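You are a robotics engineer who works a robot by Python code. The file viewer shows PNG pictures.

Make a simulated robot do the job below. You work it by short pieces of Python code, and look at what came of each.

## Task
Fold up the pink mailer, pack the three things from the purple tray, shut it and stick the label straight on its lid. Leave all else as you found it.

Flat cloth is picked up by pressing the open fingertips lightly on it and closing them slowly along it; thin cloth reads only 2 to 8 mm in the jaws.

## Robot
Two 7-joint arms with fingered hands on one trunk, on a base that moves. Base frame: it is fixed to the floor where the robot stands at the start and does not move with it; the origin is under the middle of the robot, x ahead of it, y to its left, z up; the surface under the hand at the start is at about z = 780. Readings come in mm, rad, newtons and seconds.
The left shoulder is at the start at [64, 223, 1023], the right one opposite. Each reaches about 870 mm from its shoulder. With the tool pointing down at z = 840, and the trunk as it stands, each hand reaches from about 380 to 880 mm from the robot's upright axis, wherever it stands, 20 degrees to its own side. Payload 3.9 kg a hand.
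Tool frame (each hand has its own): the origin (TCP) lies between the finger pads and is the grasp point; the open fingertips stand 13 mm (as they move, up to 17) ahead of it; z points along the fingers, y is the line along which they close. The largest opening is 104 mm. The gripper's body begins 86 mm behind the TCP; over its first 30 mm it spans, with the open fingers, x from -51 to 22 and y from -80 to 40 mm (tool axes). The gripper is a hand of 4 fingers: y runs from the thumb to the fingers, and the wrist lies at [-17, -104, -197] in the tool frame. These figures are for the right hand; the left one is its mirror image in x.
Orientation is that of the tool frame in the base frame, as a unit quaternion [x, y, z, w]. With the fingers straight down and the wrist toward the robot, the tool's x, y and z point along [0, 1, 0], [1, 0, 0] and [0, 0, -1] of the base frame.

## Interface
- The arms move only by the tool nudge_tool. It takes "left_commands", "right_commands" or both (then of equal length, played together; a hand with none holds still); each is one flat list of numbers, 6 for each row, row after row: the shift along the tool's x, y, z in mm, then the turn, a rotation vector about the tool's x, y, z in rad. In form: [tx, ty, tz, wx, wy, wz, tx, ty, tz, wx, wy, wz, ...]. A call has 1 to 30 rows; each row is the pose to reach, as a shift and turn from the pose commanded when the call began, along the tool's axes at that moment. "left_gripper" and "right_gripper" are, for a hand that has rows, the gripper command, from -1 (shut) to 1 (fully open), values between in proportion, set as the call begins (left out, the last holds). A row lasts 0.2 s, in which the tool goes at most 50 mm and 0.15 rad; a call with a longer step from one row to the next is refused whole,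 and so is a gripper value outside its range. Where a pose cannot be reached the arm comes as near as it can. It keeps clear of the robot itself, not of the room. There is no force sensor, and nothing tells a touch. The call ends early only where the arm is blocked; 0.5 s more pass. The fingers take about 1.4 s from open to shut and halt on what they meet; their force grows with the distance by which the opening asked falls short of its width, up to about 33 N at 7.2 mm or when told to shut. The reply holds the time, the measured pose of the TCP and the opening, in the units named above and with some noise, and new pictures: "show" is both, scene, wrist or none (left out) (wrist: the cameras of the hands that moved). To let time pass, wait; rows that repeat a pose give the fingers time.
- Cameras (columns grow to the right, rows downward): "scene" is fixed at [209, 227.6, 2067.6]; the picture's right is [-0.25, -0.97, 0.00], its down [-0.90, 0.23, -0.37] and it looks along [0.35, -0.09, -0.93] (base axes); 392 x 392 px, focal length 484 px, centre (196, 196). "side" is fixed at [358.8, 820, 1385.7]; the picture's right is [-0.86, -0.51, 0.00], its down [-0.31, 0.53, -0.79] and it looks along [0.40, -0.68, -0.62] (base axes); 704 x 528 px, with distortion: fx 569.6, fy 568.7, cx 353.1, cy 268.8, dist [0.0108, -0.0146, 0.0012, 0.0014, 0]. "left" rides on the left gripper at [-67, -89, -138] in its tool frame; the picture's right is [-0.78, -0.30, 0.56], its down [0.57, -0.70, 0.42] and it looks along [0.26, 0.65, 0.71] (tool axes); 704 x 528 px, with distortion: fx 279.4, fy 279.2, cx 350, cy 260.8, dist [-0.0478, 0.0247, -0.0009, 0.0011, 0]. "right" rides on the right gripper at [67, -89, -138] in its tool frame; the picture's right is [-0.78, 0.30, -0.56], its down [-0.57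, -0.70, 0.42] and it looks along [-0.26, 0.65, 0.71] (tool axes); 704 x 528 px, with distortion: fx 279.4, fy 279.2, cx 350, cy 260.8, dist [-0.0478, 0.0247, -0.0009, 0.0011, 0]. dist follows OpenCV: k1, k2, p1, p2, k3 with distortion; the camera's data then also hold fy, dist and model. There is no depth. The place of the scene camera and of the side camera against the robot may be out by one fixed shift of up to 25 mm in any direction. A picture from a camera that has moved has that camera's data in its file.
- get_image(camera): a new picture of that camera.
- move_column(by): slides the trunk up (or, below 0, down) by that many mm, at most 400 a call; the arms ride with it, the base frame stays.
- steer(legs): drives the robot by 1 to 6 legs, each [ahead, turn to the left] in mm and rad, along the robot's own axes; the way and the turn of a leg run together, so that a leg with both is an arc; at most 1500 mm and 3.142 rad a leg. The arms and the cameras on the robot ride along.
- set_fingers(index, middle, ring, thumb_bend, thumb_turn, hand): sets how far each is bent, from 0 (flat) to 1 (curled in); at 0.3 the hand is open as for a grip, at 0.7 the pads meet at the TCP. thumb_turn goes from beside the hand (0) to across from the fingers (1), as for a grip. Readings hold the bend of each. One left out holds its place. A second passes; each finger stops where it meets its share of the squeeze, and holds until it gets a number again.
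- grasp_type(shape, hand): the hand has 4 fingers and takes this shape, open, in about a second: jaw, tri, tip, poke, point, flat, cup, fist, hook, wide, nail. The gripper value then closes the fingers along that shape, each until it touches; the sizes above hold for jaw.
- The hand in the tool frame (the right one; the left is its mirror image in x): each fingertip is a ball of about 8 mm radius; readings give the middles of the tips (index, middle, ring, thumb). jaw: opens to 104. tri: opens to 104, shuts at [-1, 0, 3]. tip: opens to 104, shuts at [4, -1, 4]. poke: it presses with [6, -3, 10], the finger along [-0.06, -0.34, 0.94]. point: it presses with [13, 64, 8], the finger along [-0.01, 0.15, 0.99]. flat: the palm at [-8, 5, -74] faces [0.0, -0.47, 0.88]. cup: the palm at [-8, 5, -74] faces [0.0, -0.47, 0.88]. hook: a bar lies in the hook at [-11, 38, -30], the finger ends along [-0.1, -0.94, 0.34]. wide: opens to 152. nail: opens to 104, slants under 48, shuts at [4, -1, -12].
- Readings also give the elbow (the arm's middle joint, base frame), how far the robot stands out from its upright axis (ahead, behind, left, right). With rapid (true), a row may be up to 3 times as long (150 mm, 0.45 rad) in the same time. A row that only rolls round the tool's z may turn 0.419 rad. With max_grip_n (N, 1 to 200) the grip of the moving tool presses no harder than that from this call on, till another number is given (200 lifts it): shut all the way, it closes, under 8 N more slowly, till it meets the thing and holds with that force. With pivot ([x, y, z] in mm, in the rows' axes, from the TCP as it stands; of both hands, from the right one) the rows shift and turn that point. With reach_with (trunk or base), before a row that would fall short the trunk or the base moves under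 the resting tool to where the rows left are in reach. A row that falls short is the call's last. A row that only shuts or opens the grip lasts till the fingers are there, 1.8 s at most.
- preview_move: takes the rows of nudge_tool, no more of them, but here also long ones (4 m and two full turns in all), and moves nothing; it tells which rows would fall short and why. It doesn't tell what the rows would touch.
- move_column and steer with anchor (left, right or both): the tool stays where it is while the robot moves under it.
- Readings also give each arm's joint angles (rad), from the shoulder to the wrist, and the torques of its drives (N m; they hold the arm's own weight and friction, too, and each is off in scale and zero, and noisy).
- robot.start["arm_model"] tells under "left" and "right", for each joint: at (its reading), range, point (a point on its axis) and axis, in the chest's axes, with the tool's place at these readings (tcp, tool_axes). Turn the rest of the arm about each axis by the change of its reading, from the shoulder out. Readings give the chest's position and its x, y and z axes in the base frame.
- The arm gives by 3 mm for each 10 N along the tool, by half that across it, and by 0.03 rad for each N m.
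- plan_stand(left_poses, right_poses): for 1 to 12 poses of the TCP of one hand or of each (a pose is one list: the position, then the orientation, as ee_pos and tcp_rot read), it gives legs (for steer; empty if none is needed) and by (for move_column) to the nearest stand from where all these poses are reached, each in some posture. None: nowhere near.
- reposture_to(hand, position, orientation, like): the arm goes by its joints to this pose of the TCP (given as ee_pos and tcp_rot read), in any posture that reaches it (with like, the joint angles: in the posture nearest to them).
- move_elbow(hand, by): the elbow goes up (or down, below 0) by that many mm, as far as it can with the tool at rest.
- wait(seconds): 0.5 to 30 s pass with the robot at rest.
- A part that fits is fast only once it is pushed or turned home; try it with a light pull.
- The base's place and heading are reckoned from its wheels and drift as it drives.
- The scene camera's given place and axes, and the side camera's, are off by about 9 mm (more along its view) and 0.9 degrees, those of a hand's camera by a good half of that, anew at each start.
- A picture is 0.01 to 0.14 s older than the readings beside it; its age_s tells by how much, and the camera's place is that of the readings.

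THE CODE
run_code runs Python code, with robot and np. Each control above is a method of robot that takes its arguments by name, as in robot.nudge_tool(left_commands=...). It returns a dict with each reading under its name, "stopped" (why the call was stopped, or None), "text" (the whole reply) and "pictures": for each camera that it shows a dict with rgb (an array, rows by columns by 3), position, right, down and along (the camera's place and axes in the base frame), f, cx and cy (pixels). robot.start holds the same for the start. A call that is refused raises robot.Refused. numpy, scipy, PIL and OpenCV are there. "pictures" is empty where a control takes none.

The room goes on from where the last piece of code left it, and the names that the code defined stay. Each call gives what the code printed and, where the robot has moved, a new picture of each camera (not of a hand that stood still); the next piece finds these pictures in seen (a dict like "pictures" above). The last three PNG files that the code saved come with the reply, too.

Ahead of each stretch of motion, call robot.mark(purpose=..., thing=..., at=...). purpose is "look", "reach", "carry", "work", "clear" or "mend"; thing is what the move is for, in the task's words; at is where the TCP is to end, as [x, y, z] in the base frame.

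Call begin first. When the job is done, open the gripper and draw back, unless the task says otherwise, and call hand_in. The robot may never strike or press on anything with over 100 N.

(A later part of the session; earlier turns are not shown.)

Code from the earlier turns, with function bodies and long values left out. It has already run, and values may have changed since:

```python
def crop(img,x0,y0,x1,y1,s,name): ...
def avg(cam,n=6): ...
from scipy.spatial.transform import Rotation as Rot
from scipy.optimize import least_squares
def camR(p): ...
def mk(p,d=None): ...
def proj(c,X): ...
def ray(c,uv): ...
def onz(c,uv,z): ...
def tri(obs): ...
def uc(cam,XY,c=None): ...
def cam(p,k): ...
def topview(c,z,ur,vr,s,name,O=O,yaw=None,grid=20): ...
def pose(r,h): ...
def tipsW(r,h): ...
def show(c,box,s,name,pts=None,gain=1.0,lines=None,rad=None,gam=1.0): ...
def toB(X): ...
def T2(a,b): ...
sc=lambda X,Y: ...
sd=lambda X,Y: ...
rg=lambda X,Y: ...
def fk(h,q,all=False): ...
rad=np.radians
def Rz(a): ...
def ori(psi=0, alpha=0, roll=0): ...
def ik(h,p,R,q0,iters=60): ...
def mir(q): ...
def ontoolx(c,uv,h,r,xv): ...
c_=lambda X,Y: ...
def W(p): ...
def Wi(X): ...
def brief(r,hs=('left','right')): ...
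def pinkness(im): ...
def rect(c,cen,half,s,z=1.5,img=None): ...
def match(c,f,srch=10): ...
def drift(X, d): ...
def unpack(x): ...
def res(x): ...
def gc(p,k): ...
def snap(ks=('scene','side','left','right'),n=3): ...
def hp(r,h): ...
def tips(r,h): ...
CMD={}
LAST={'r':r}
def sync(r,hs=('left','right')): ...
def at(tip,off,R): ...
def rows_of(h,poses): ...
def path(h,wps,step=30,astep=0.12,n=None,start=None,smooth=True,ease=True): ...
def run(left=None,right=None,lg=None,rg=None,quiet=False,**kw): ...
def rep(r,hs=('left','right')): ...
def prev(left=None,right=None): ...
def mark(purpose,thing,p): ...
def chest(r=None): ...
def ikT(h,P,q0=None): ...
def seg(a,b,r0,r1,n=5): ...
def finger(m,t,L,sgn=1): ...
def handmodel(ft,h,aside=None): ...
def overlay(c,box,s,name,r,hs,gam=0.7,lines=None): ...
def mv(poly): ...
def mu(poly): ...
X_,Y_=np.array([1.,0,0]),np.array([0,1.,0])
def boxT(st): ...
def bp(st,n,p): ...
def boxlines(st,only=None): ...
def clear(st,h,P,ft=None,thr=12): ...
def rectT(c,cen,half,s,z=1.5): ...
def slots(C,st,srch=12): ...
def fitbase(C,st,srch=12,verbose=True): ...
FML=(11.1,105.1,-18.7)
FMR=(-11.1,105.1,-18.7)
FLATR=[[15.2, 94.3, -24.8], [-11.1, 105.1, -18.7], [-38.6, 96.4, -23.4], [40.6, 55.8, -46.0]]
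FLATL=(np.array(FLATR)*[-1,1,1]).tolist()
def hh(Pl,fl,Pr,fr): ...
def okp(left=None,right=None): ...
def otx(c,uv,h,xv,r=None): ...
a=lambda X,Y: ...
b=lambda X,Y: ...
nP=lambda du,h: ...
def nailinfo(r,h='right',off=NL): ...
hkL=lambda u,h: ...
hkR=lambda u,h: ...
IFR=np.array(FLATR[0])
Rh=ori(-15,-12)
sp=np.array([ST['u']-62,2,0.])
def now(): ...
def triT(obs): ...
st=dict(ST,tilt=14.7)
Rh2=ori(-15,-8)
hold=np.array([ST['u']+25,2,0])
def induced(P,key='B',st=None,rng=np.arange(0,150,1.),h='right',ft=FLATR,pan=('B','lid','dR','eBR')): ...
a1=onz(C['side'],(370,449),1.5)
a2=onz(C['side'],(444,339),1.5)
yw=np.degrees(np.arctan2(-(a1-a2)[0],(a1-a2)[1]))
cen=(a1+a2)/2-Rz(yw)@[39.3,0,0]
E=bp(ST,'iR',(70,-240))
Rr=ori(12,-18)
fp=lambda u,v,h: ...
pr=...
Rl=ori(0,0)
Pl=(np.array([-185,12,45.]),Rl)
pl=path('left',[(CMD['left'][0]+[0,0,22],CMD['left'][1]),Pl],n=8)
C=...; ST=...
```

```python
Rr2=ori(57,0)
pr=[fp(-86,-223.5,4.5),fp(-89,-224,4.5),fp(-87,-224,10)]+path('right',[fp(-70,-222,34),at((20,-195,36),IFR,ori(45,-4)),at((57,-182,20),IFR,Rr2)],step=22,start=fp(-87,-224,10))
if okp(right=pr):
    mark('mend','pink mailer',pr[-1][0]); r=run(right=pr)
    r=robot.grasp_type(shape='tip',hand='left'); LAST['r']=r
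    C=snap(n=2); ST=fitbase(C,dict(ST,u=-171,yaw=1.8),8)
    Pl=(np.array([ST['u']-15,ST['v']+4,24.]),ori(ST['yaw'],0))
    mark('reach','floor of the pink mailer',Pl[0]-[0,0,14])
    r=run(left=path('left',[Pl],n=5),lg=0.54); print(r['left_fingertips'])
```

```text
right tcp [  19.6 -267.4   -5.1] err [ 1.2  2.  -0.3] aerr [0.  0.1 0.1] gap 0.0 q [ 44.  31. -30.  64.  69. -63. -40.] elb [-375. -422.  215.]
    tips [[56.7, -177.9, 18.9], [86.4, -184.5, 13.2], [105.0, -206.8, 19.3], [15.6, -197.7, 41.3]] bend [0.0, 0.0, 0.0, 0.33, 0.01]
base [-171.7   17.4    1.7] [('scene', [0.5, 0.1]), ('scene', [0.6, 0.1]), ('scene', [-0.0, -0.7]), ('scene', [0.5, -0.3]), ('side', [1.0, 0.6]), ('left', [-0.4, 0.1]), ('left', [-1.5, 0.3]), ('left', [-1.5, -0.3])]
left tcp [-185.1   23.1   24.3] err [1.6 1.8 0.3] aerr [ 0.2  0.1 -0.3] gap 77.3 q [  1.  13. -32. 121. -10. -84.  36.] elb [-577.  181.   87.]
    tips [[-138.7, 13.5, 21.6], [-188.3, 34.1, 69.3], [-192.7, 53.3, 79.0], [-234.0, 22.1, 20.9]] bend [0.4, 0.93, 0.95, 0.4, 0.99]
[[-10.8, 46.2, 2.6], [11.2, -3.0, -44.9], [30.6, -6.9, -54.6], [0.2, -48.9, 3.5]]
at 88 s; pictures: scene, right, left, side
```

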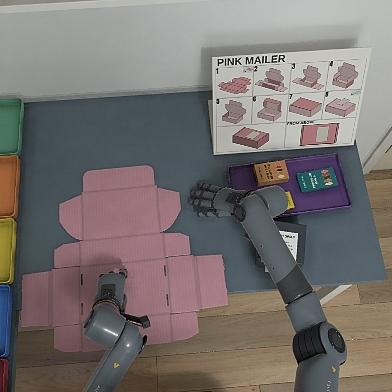

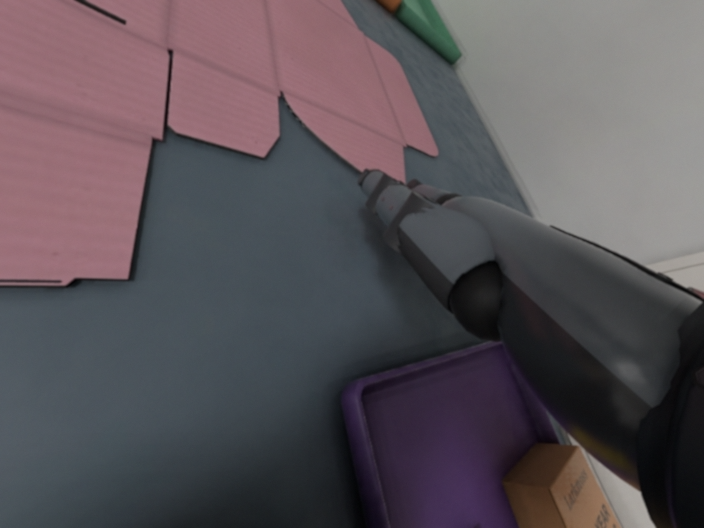

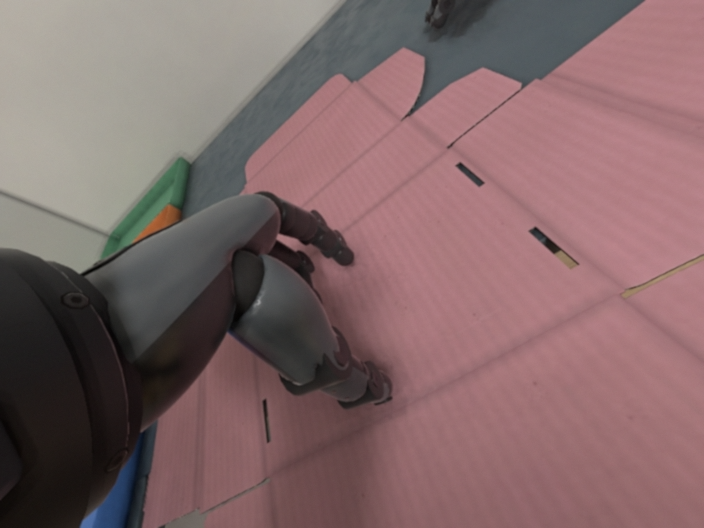

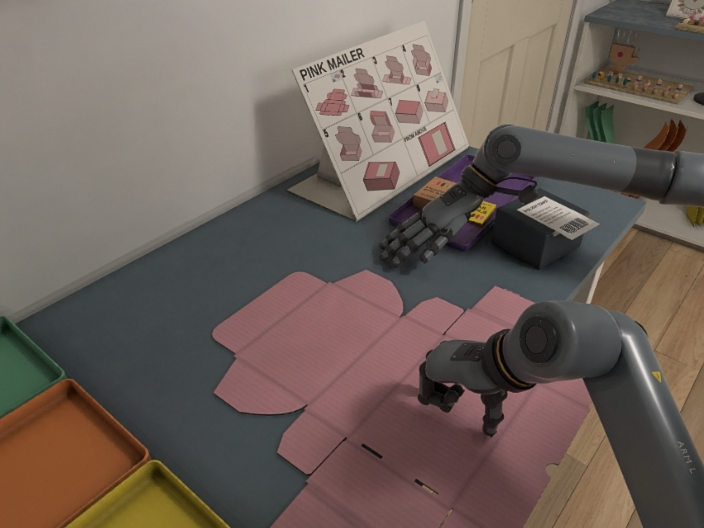

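```python
HB=(np.array([ST['u']-15.5,ST['v']+4,7.5]),ori(ST['yaw'],0))
def rock(P,a):
    Rt=Rot.from_rotvec(-Y_*rad(a)).as_matrix(); pv=np.array([-202.,0,0]); return (pv+Rt@(P[0]-pv),Rt@P[1])
pl=[(HB[0]+[0,0,d],HB[1]) for d in (10,5,2,0)]+[rock(HB,a) for a in (2,5,8,11,14,16,17)]
Pin=at((57,-108,16),IFR,ori(60,0))
print(clear(dict(ST,tilt=16),'right',Pin,FLATR,10),induced(Pin,rng=np.arange(0,60,2.)))
if okp(left=pl):
    mark('work','pink mailer',pl[-1][0]); r=run(left=pl)
    C=snap(('side','scene','right'),2)
    show(C['side'],(170,190,620,528),3,'a.png',lines=boxlines(dict(ST,tilt=16)))
```

```text
{'dR': (0.8, 'i2', 'out'), 'table': (1.9, 'm11')} (np.float64(29.0), {'dR': (-1.7, 'i2', 'out')})
left tcp [-192.8   20.2   20.6] err [-2.7 -1.2  9.1] aerr [-0.3 -0.  -0.1] gap 71.7 q [-11.  17. -37. 122. -28. -62.  45.] elb [-643.  199.   93.]
    tips [[-157.5, 10.7, 26.2], [-212.2, 31.1, 70.2], [-218.2, 50.5, 76.2], [-229.2, 20.0, 5.5]] bend [0.48, 0.98, 1.0, 0.42, 1.0]
at 91 s; pictures: scene, left, side, a.png
```

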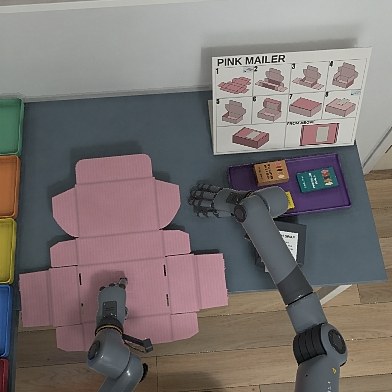

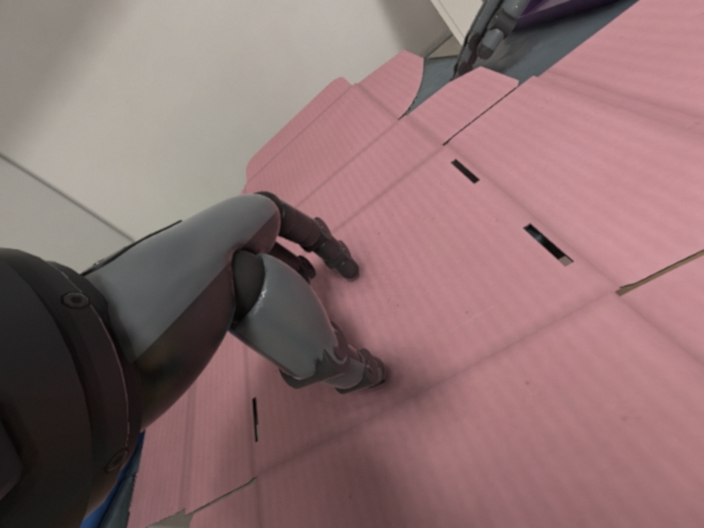

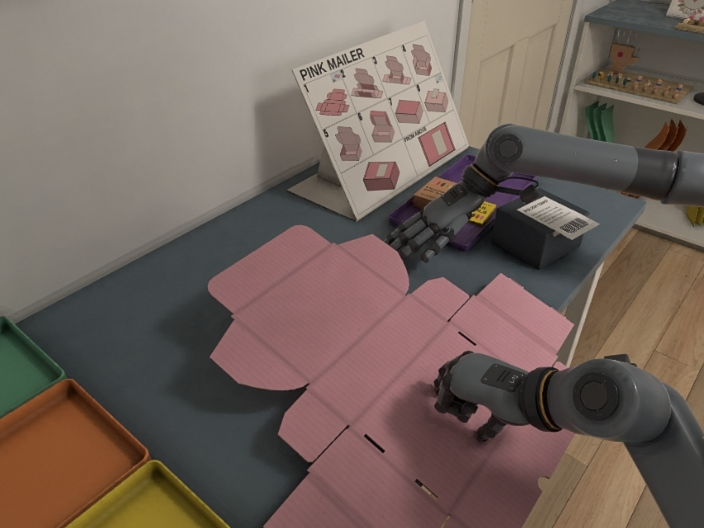

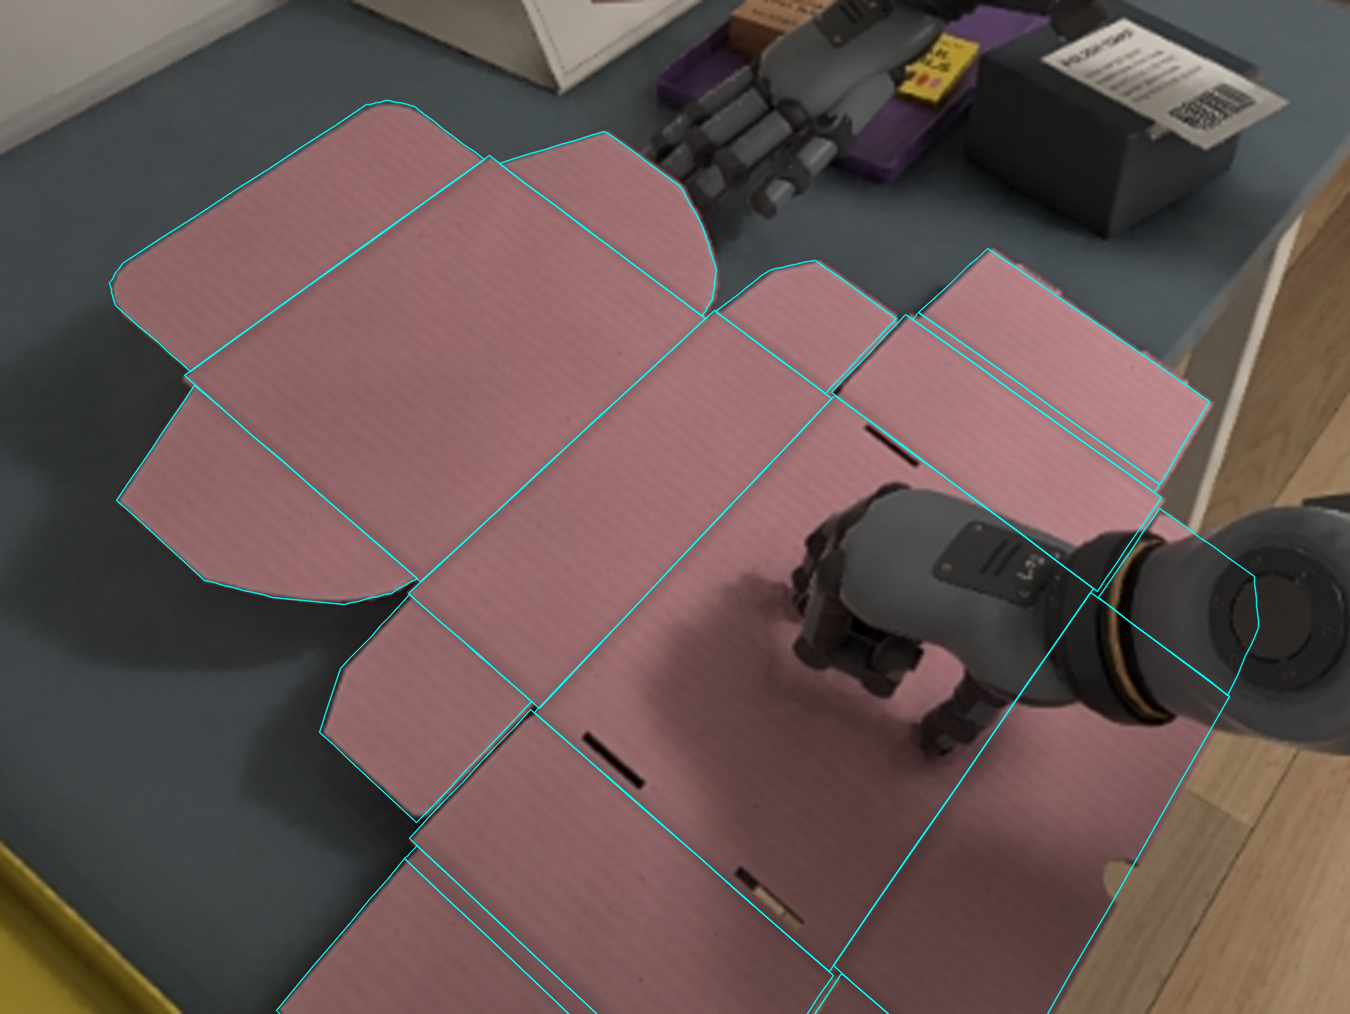

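```python
HB=(HB[0]+[0,0,4],HB[1])
pr=path('right',[at((57,-160,16),IFR,Rr2),Pin],step=14)
mark('reach','back wall of the pink mailer',Pin[0])
r=run(left=path('left',[rock(HB,17.5)],n=3),right=pr)
mark('work','back wall of the pink mailer',HB[0])
r=run(left=[rock(HB,a) for a in (16,13,10,7,4,2,0.5,0)]); print(r['left_fingertips'])
C=snap(n=2); ST=fitbase(C,ST,10)
show(C['side'],(170,190,620,528),3,'a.png',lines=boxlines(dict(ST,B=29)))
```

```text
left tcp [-190.    21.7   19.8] err [1.4 0.4 4.4] aerr [-0.   0.1 -0. ] gap 77.3 q [-11.  17. -37. 122. -29. -61.  45.] elb [-642.  196.   91.]
    tips [[-143.6, 12.0, 28.9], [-206.5, 32.7, 64.3], [-213.6, 51.7, 71.2], [-233.0, 20.5, 3.6]] bend [0.4, 0.94, 0.96, 0.41, 0.99]
right tcp [  22.9 -196.4   -7.3] err [-0.1  0.9  1.5] aerr [0.  0.  0.1] gap 0.0 q [ 48.  24. -34.  61.  66. -62. -38.] elb [-357. -381.  219.]
    tips [[55.4, -105.1, 16.7], [85.4, -110.1, 11.1], [105.1, -131.4, 17.2], [15.3, -127.0, 39.1]] bend [0.0, 0.0, 0.0, 0.33, 0.01]
left tcp [-187.1   21.9   15.3] err [0.2 0.6 3.8] aerr [-0.1 -0.8  0.2] gap 78.9 q [ -1.  13. -33. 120. -12. -82.  37.] elb [-582.  181.   89.]
    tips [[-138.6, 12.2, 12.5], [-191.0, 32.7, 61.0], [-195.8, 51.0, 69.4], [-235.3, 20.1, 11.1]] bend [0.39, 0.93, 0.95, 0.4, 0.99]
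[[-11.3, 48.1, 3.5], [10.8, -2.9, -45.8], [29.3, -7.0, -54.3], [-0.2, -48.3, 3.5]]
base [-170.2   16.5    2.5] [('scene', [0.5, -0.8]), ('scene', [1.6, -0.7]), ('scene', [1.2, -1.3]), ('side', [0.5, 0.7]), ('left', [-1.4, 1.3]), ('left', [-2.0, 0.6]), ('left', [-1.3, 0.2])]
at 94 s; pictures: scene, right, left, side, a.png
```

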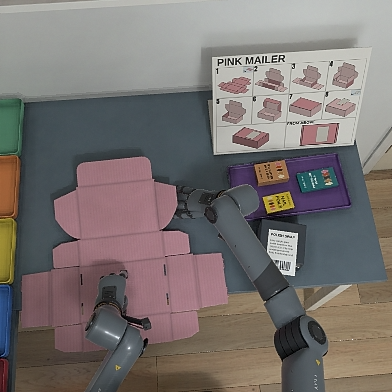

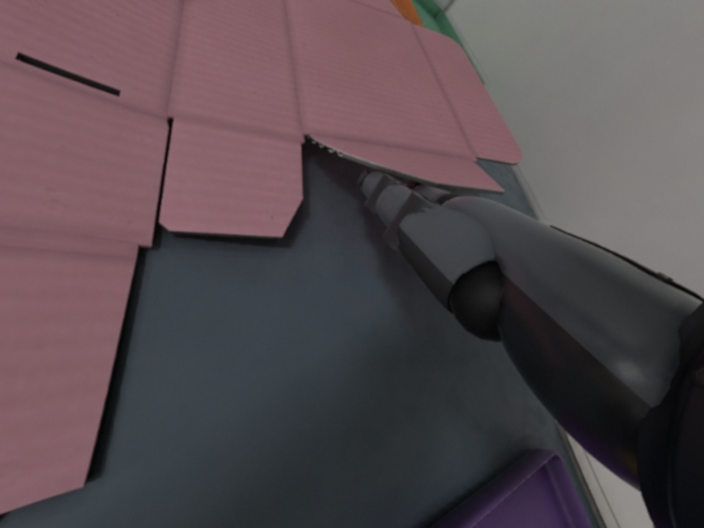

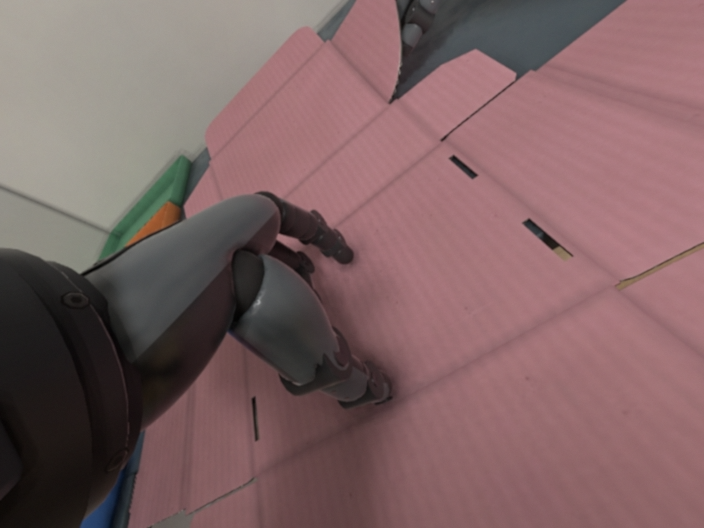

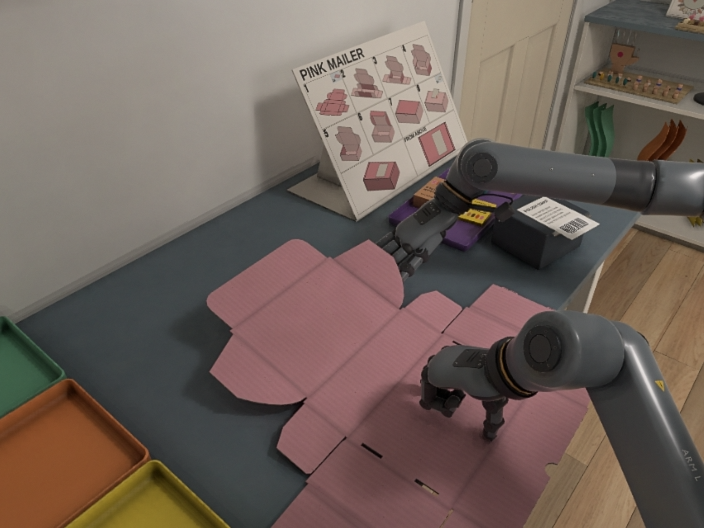

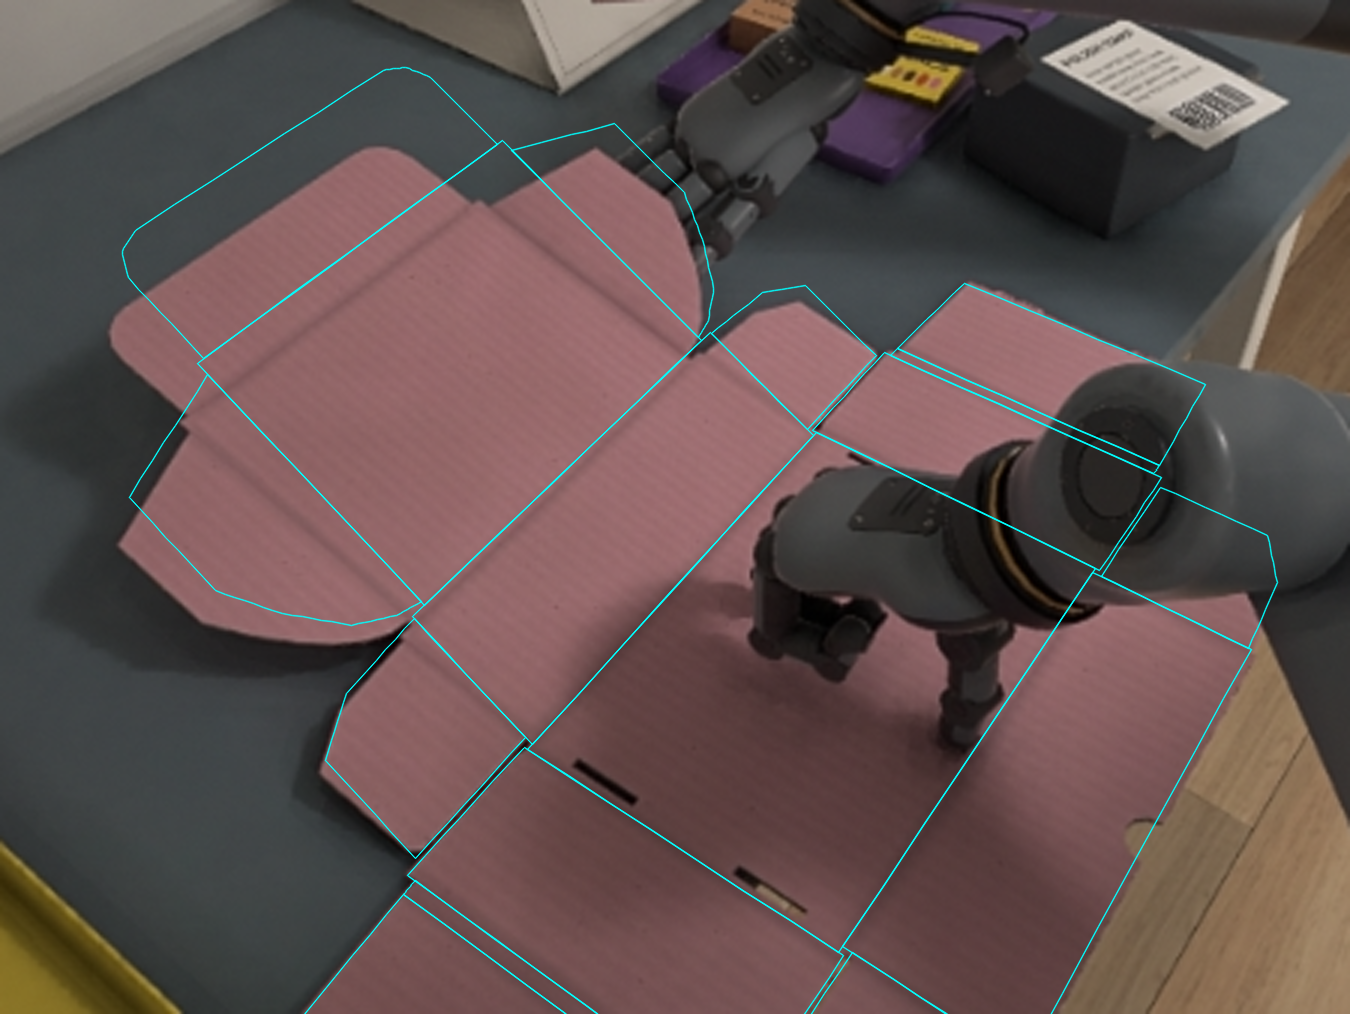

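```python
def fitpts(C,st,obs,free,prior=None,verbose=True):
    def f(x):
        s=dict(st,**dict(zip(free,x))); Tm=boxT(s); r=[]
        for k,n,p,uv in obs: r+=list(proj(C[k],Tm[n][1]+Tm[n][0]@np.r_[p,0])[0]-uv)
        r+=[(x[i]-st.get(n,0))/(prior or {}).get(n,40) for i,n in enumerate(free)]
        return np.array(r)
    so=least_squares(f,[st.get(n,0)+1e-3 for n in free],loss='soft_l1')
    s=dict(st,**dict(zip(free,so.x)))
    if verbose: print({n:round(float(s[n]),1) for n in free},'res',np.hypot(*so.fun[:2*len(obs)].reshape(-1,2).T))
    return s
px=lambda x0,y0,s:(lambda X,Y:np.array([x0+X/s,y0+Y/s]))
a=px(170,190,3)
st=fitpts(C,dict(ST,B=16,dR=20),[('side','dL',(263,171.5),a(120,544)),('side','dR',(263,-171.5),a(597,148)),('side','lid',(292,-107),a(481,201)),('side','lid',(292,107),a(183,427)),('side','eBL',(130,185.5),a(320,773)),('side','eBR',(130,-185.5),a(800,302)),('side','iR',(68.5,-270),a(965,283)),('right','dR',(263,-171.5),(504,191)),('right','eBR',(130,-185.5),(283,237)),('right','iR',(68.5,-270),(86,482))],['B','lid','dR','tilt'])
print(clear(st,'right',CMD['right'],FLATR,5))
```

```text
{'B': 12.3, 'lid': 4.6, 'dR': 22.6, 'tilt': 0.2} res [1.  0.8 1.5 1.8 0.8 2.  0.3 0.  0.8 2.5]
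{'dR': (-3.1, 'i3', 'out'), 'table': (1.9, 'm11')}
at 94 s; pictures: none, as the robot has not moved
```

```python
ST=dict(ST,B=12.3,lid=4.6,dR=22.6)
def touch(st,h,ft,R,n,flat,off,pans,gap=0.0,z0=-70,z1=5):
    # slide the hand along panel n's normal until it just touches one of the panels
    lo,hi=z0,z1
    for i in range(12):
        z=(lo+hi)/2; P=at(bp(st,n,(flat[0],flat[1],z)),off,R)
        c=clear(st,h,P,ft,gap)
        if any(k in c for k in pans): hi=z
        else: lo=z
    return at(bp(st,n,(flat[0],flat[1],lo)),off,R)
TH_=[20,30,42,55,68,80,90,100]
PS=[62,66,72,79,86,92,96,100]; AL=[5,11,16,18,16,12,10,8]; UF=[226,222,214,202,188,176,168,166]; VF=[-122,-112,-100,-88,-78,-72,-70,-70]
wb=[]
for t,ps,al,uf,vf in zip(TH_,PS,AL,UF,VF):
    s=dict(ST,B=t,lid=2,dR=22)
    P=touch(s,'right',FLATR,ori(ps,al),'lid',(uf,vf),IFR,('lid','dR','B','eBR')); wb.append(P)
    q,e,ea,J,mg=ikT('right',P,LAST['r']['right_joint angles'])
    print(t,P[0],clear(s,'right',P,FLATR,6),'ik',round(e),np.degrees(q[3]).round(),'wrist',J[5].round(),'elb',J[3].round(),clear(s,'left',CMD['left'],None,10))
pr=path('right',wb,step=14); print(len(pr),okp(right=pr))
```

```text
20 [  33.9 -183.6   -9.2] {'dR': (0.0, 't8', 'out')} ik 0 56.0 wrist [  -8. -298.  178.] elb [-349. -376.  223.] {'base': (-1.6, 'i11', 'in'), 'F': (2.6, 't10', 'in'), 'table': (0.0, 'i11')}
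30 [  33.7 -172.2    2.4] {'dR': (0.0, 't7', 'out')} ik 0 56.0 wrist [  -8. -307.  175.] elb [-351. -376.  221.] {'base': (-1.6, 'i11', 'in'), 'F': (2.6, 't10', 'in'), 'table': (0.0, 'i11')}
42 [  25.8 -159.    18.6] {'dR': (0.0, 't6', 'out')} ik 0 55.0 wrist [  -6. -311.  179.] elb [-350. -375.  221.] {'base': (-1.6, 'i11', 'in'), 'F': (2.6, 't10', 'in'), 'table': (0.0, 'i11')}
55 [  10.3 -147.1   33.4] {'dR': (0.0, 't6', 'out')} ik 0 56.0 wrist [  -4. -307.  188.] elb [-348. -375.  225.] {'base': (-1.6, 'i11', 'in'), 'F': (2.6, 't10', 'in'), 'table': (0.0, 'i11')}
68 [  -7.7 -139.6   44.6] {'lid': (3.1, 't10', 'out'), 'dR': (0.0, 't10', 'out')} ik 0 58.0 wrist [  -2. -295.  205.] elb [-344. -378.  233.] {'base': (-1.6, 'i11', 'in'), 'F': (2.6, 't10', 'in'), 'table': (0.0, 'i11')}
80 [ -24.5 -136.5   52.8] {'lid': (0.8, 't10', 'out'), 'dR': (0.0, 't10', 'out')} ik 0 61.0 wrist [  -3. -279.  223.] elb [-340. -382.  242.] {'base': (-1.6, 'i11', 'in'), 'F': (2.6, 't10', 'in'), 'table': (0.0, 'i11')}
90 [ -40.3 -135.4   55. ] {'lid': (0.5, 't10', 'out'), 'dR': (0.0, 't10', 'out')} ik 0 64.0 wrist [  -9. -270.  230.] elb [-341. -390.  243.] {'base': (-1.6, 'i11', 'in'), 'F': (2.6, 't10', 'in'), 'table': (0.0, 'i11')}
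100 [ -57.  -135.9   58.3] {'lid': (0.9, 't10', 'out'), 'dR': (0.0, 't10', 'out')} ik 0 69.0 wrist [ -18. -262.  238.] elb [-343. -400.  246.] {'base': (-1.6, 'i11', 'in'), 'F': (2.6, 't10', 'in'), 'table': (0.0, 'i11')}
14 True
at 94 s; pictures: scene, side
```

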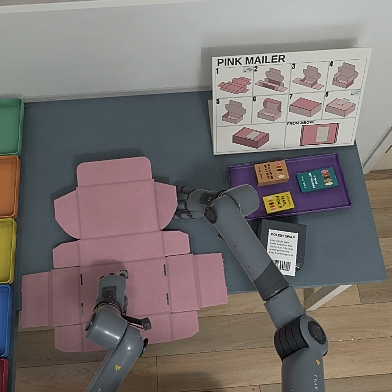

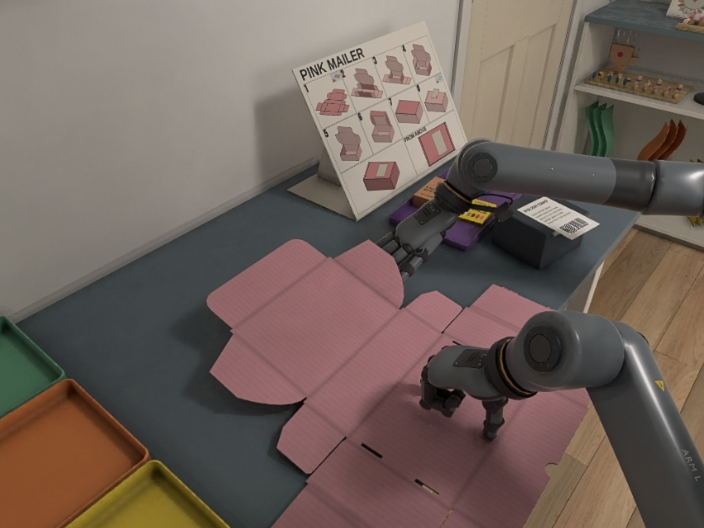

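```python
pr=path('right',wb,step=10)
mark('work','back wall of the pink mailer',pr[-1][0])
r=run(left=[(HB[0]-[0,0,0.5],HB[1])],right=pr)
C=snap(n=2); s=fitbase(C,ST,10); s=dict(s,B=100,lid=0,dR=25)
show(C['side'],(250,130,640,528),3,'a.png',lines=boxlines(s))
show(C['scene'],(0,150,280,370),5,'b.png',lines=boxlines(s))
```

```text
left tcp [-187.    19.1   15. ] err [ 0.2 -2.3  4. ] aerr [-0.  -0.6 -0.1] gap 82.7 q [ -0.  13. -33. 120. -11. -82.  37.] elb [-582.  181.   89.]
    tips [[-139.8, 9.4, 11.7], [-190.7, 29.8, 60.8], [-195.4, 48.2, 69.2], [-235.2, 17.5, 11.0]] bend [0.39, 0.93, 0.95, 0.38, 0.99]
right tcp [ -57.1 -135.7   59.2] err [-0.2  0.2  0.9] aerr [0.6 0.1 0. ] gap 96.2 q [ 50.  25. -31.  69.  87. -84. -67.] elb [-350. -386.  230.]
    tips [[-89.2, -49.7, 96.9], [-64.0, -33.4, 93.2], [-35.0, -37.8, 98.0], [-105.9, -96.6, 113.0]] bend [0.01, 0.0, 0.0, 0.71, 0.0]
base [-164.    21.3    1.4] [('left', [-1.0, -0.5]), ('right', [1.0, 0.5])]
at 99 s; pictures: scene, right, side, a.png, b.png
```

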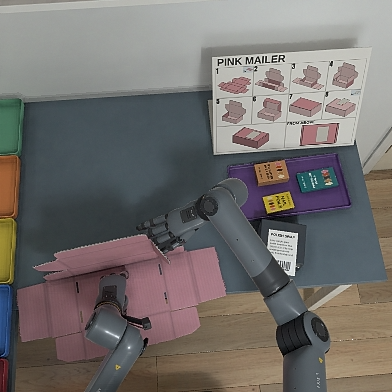

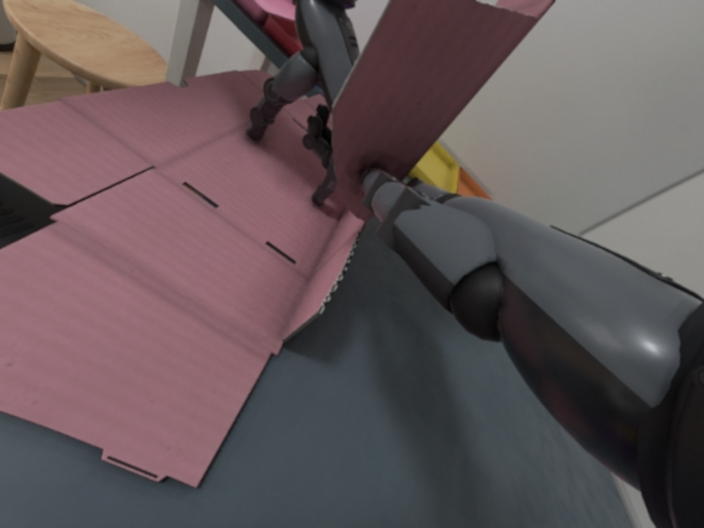

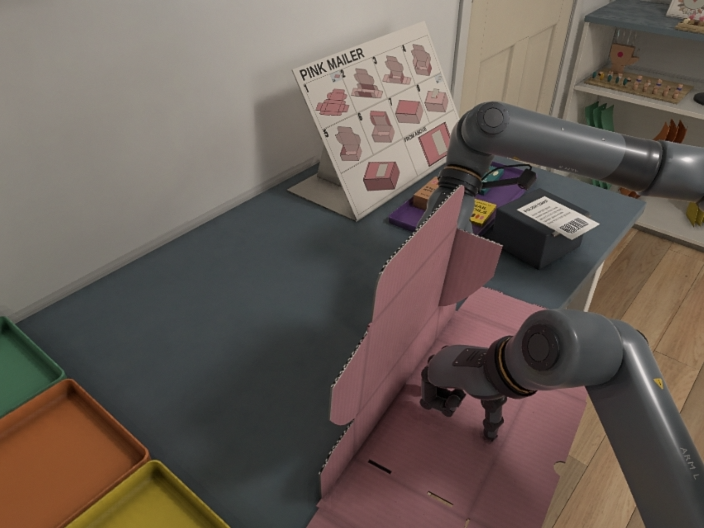

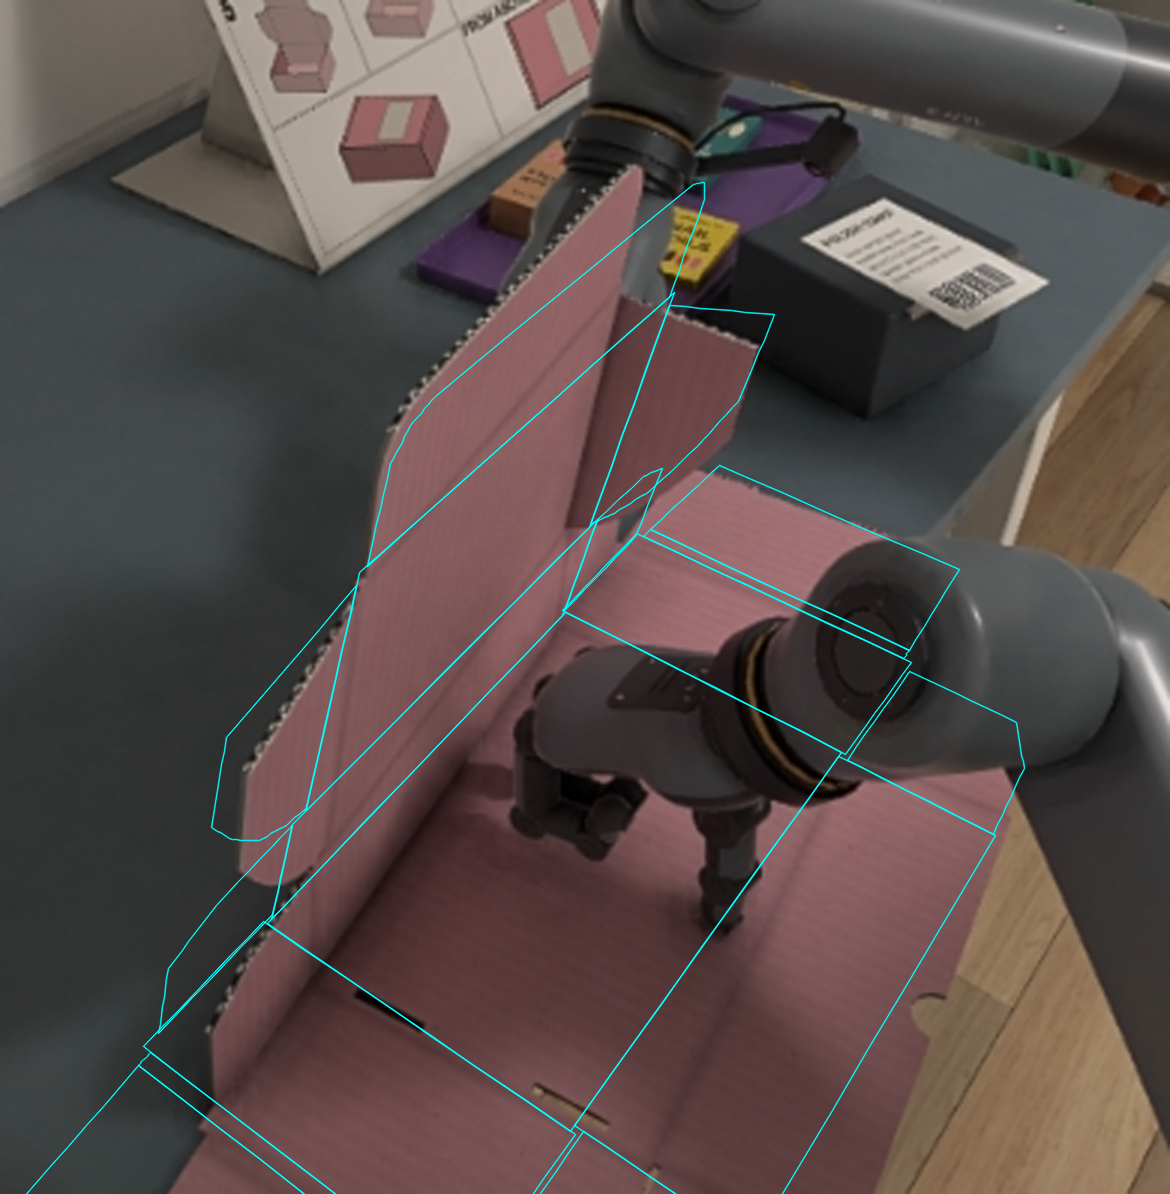

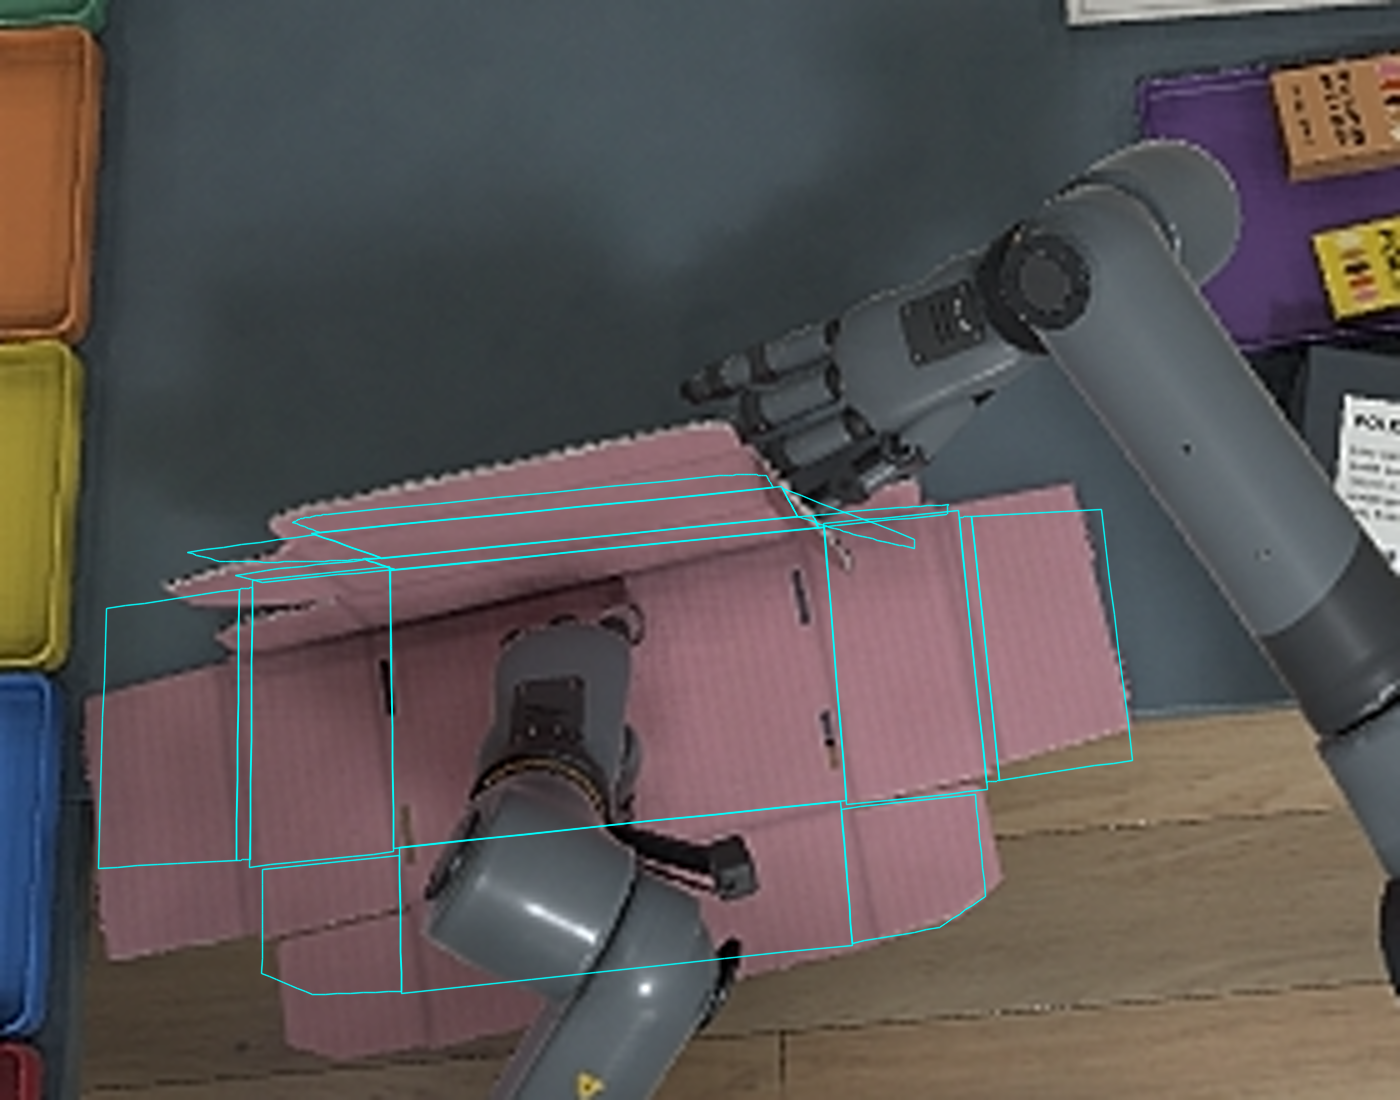

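```python
a=px(250,130,3); b=px(0,150,5)
obs=[('side','dR',(263,-171.5),a(758,347)),('side','dR',(210,-171.5),a(731,437)),('side','lid',(292,-107),a(622,292)),('side','dL',(263,171.5),a(248,765)),('side','eBL',(130,185.5),a(211,1030)),('side','lid',(292,107),a(357,585)),('side','iR',(68.5,-270),a(697,471)),('side','base',(39.3,112.1),a(390,1010)),('side','base',(-39.3,112.1),a(571,1105)),
('scene','iR',(68.5,-270),b(1073,486)),('scene','iR',(-68.5,-270),b(1133,727)),('scene','iL',(68.5,270),b(84,701)),('scene','iL',(-68.5,270),b(111,960)),('scene','eFR',(-130,-185.5),b(1003,880)),('scene','eFL',(-130,185.5),b(286,1040)),('scene','dL',(263,171.5),b(165,585)),('right','base',(39.3,-112.1),(281,252)),('right','base',(-39.3,-112.1),(200,194)),('right','iR',(68.5,-270),(197,487))]
ST=fitpts(C,dict(ST,u=-184,yaw=8,B=95,dR=60),obs,['u','v','yaw','B','lid','dR','dL','tilt'])
show(C['side'],(250,130,640,528),3,'a.png',lines=boxlines(ST))
show(C['right'],(0,0,704,528),2,'b.png',lines=boxlines(ST),gam=0.7)
print(clear(ST,'right',CMD['right'],FLATR,8),clear(ST,'left',CMD['left'],None,15), LAST['r']['right_joint torques'])
```

```text
{'u': -179.8, 'v': 24.1, 'yaw': 8.2, 'B': 90.9, 'lid': 3.6, 'dR': 58.8, 'dL': -0.2, 'tilt': 0.7} res [0.6 0.6 3.7 3.  0.4 1.2 5.3 0.5 1.  0.6 0.4 0.4 0.4 0.5 1.5 0.5 0.6 1.2 1.1]
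{'lid': (1.9, 'i11', 'out'), 'dR': (3.3, 'i8', 'out')} {'base': (-3.2, 'i11', 'in'), 'F': (10.8, 't10', 'in'), 'table': (-0.8, 'i11')} [18.98, 1.46, 8.33, 4.31, 1.06, 0.01, -0.04]
at 99 s; pictures: a.png, b.png
```

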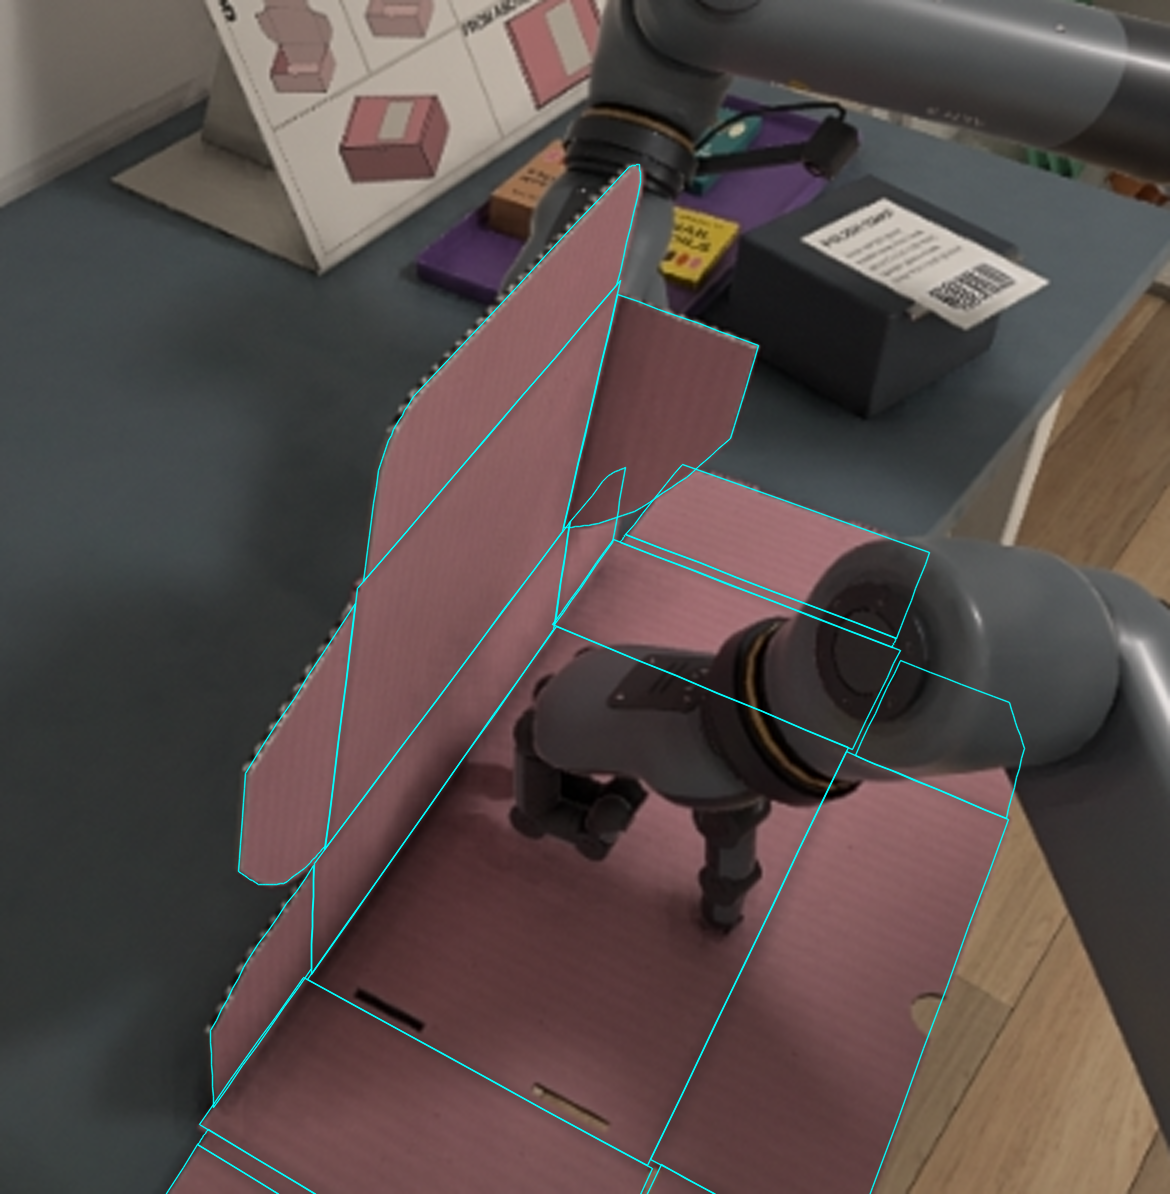

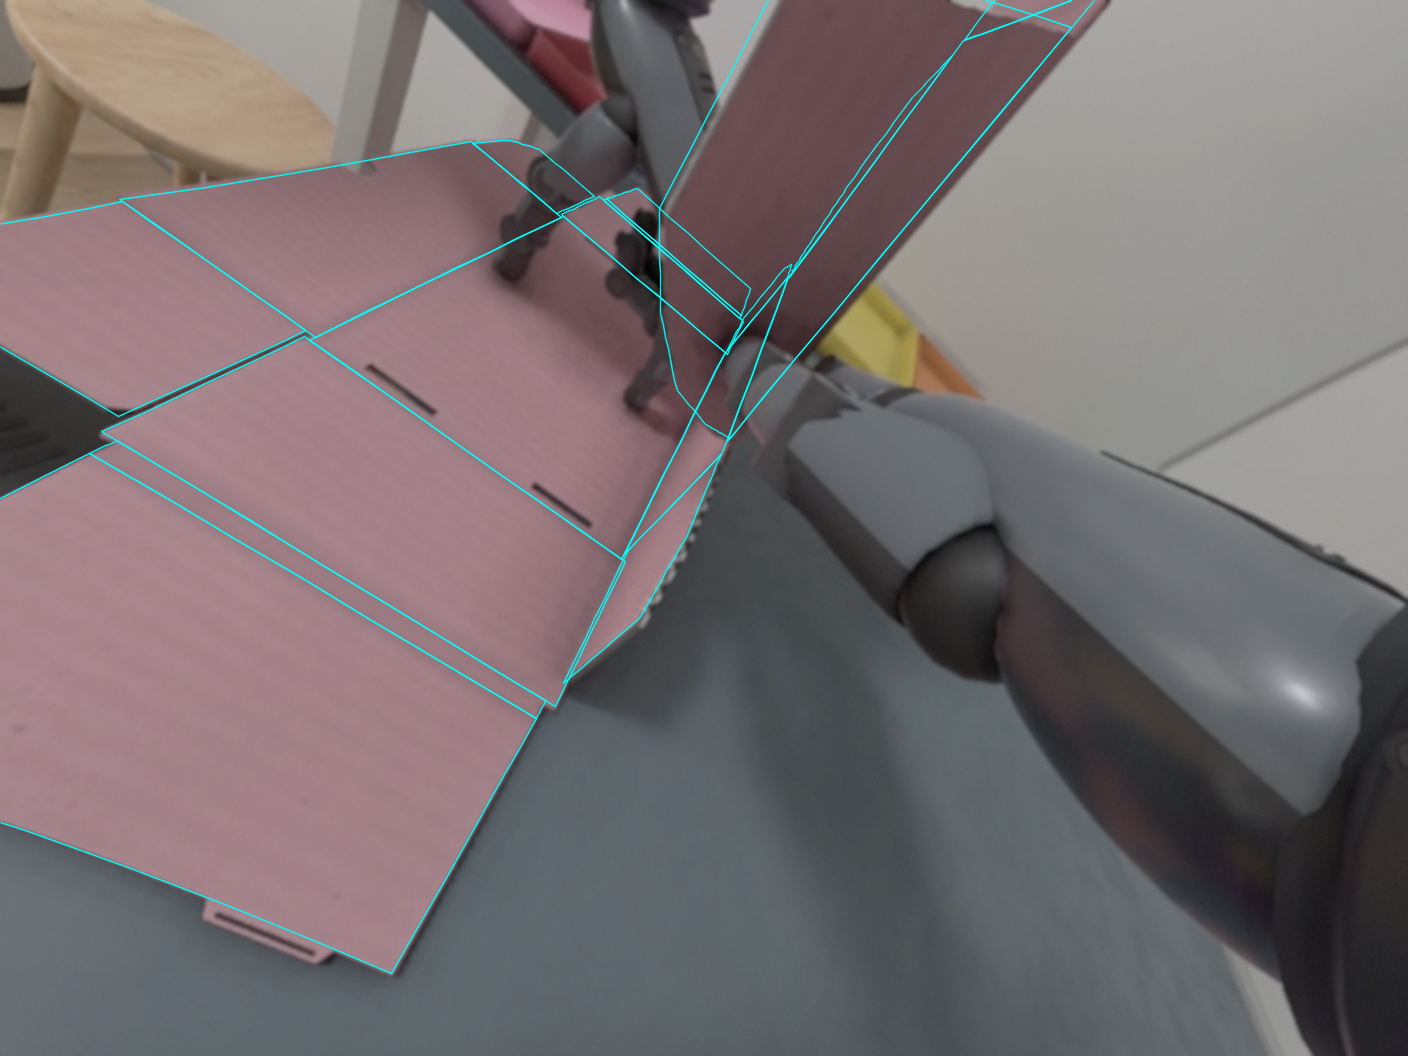

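```python
P=CMD['right']; d=Rz(8)@np.array([32,-4,-6.])
pr=path('right',[(P[0]+d,ori(92,8))],step=8)
if okp(right=pr):
    mark('clear','back wall of the pink mailer',pr[-1][0]); r=run(right=pr)
    C=snap(n=2)
    s=dict(ST,B=78,lid=0,dR=48)
    show(C['side'],(250,130,640,528),3,'a.png',lines=boxlines(s))
```

```text
right tcp [ -26.3 -135.1   53.3] err [-1.6  0.3  1. ] aerr [0.7 0.1 0.3] gap 0.0 q [ 53.  23. -30.  62.  85. -79. -65.] elb [-340. -373.  237.]
    tips [[-45.5, -47.1, 88.0], [-19.3, -32.9, 87.5], [8.8, -41.2, 92.2], [-68.6, -88.6, 107.2]] bend [0.01, 0.0, 0.0, 0.34, 0.01]
at 100 s; pictures: scene, right, side, a.png
```

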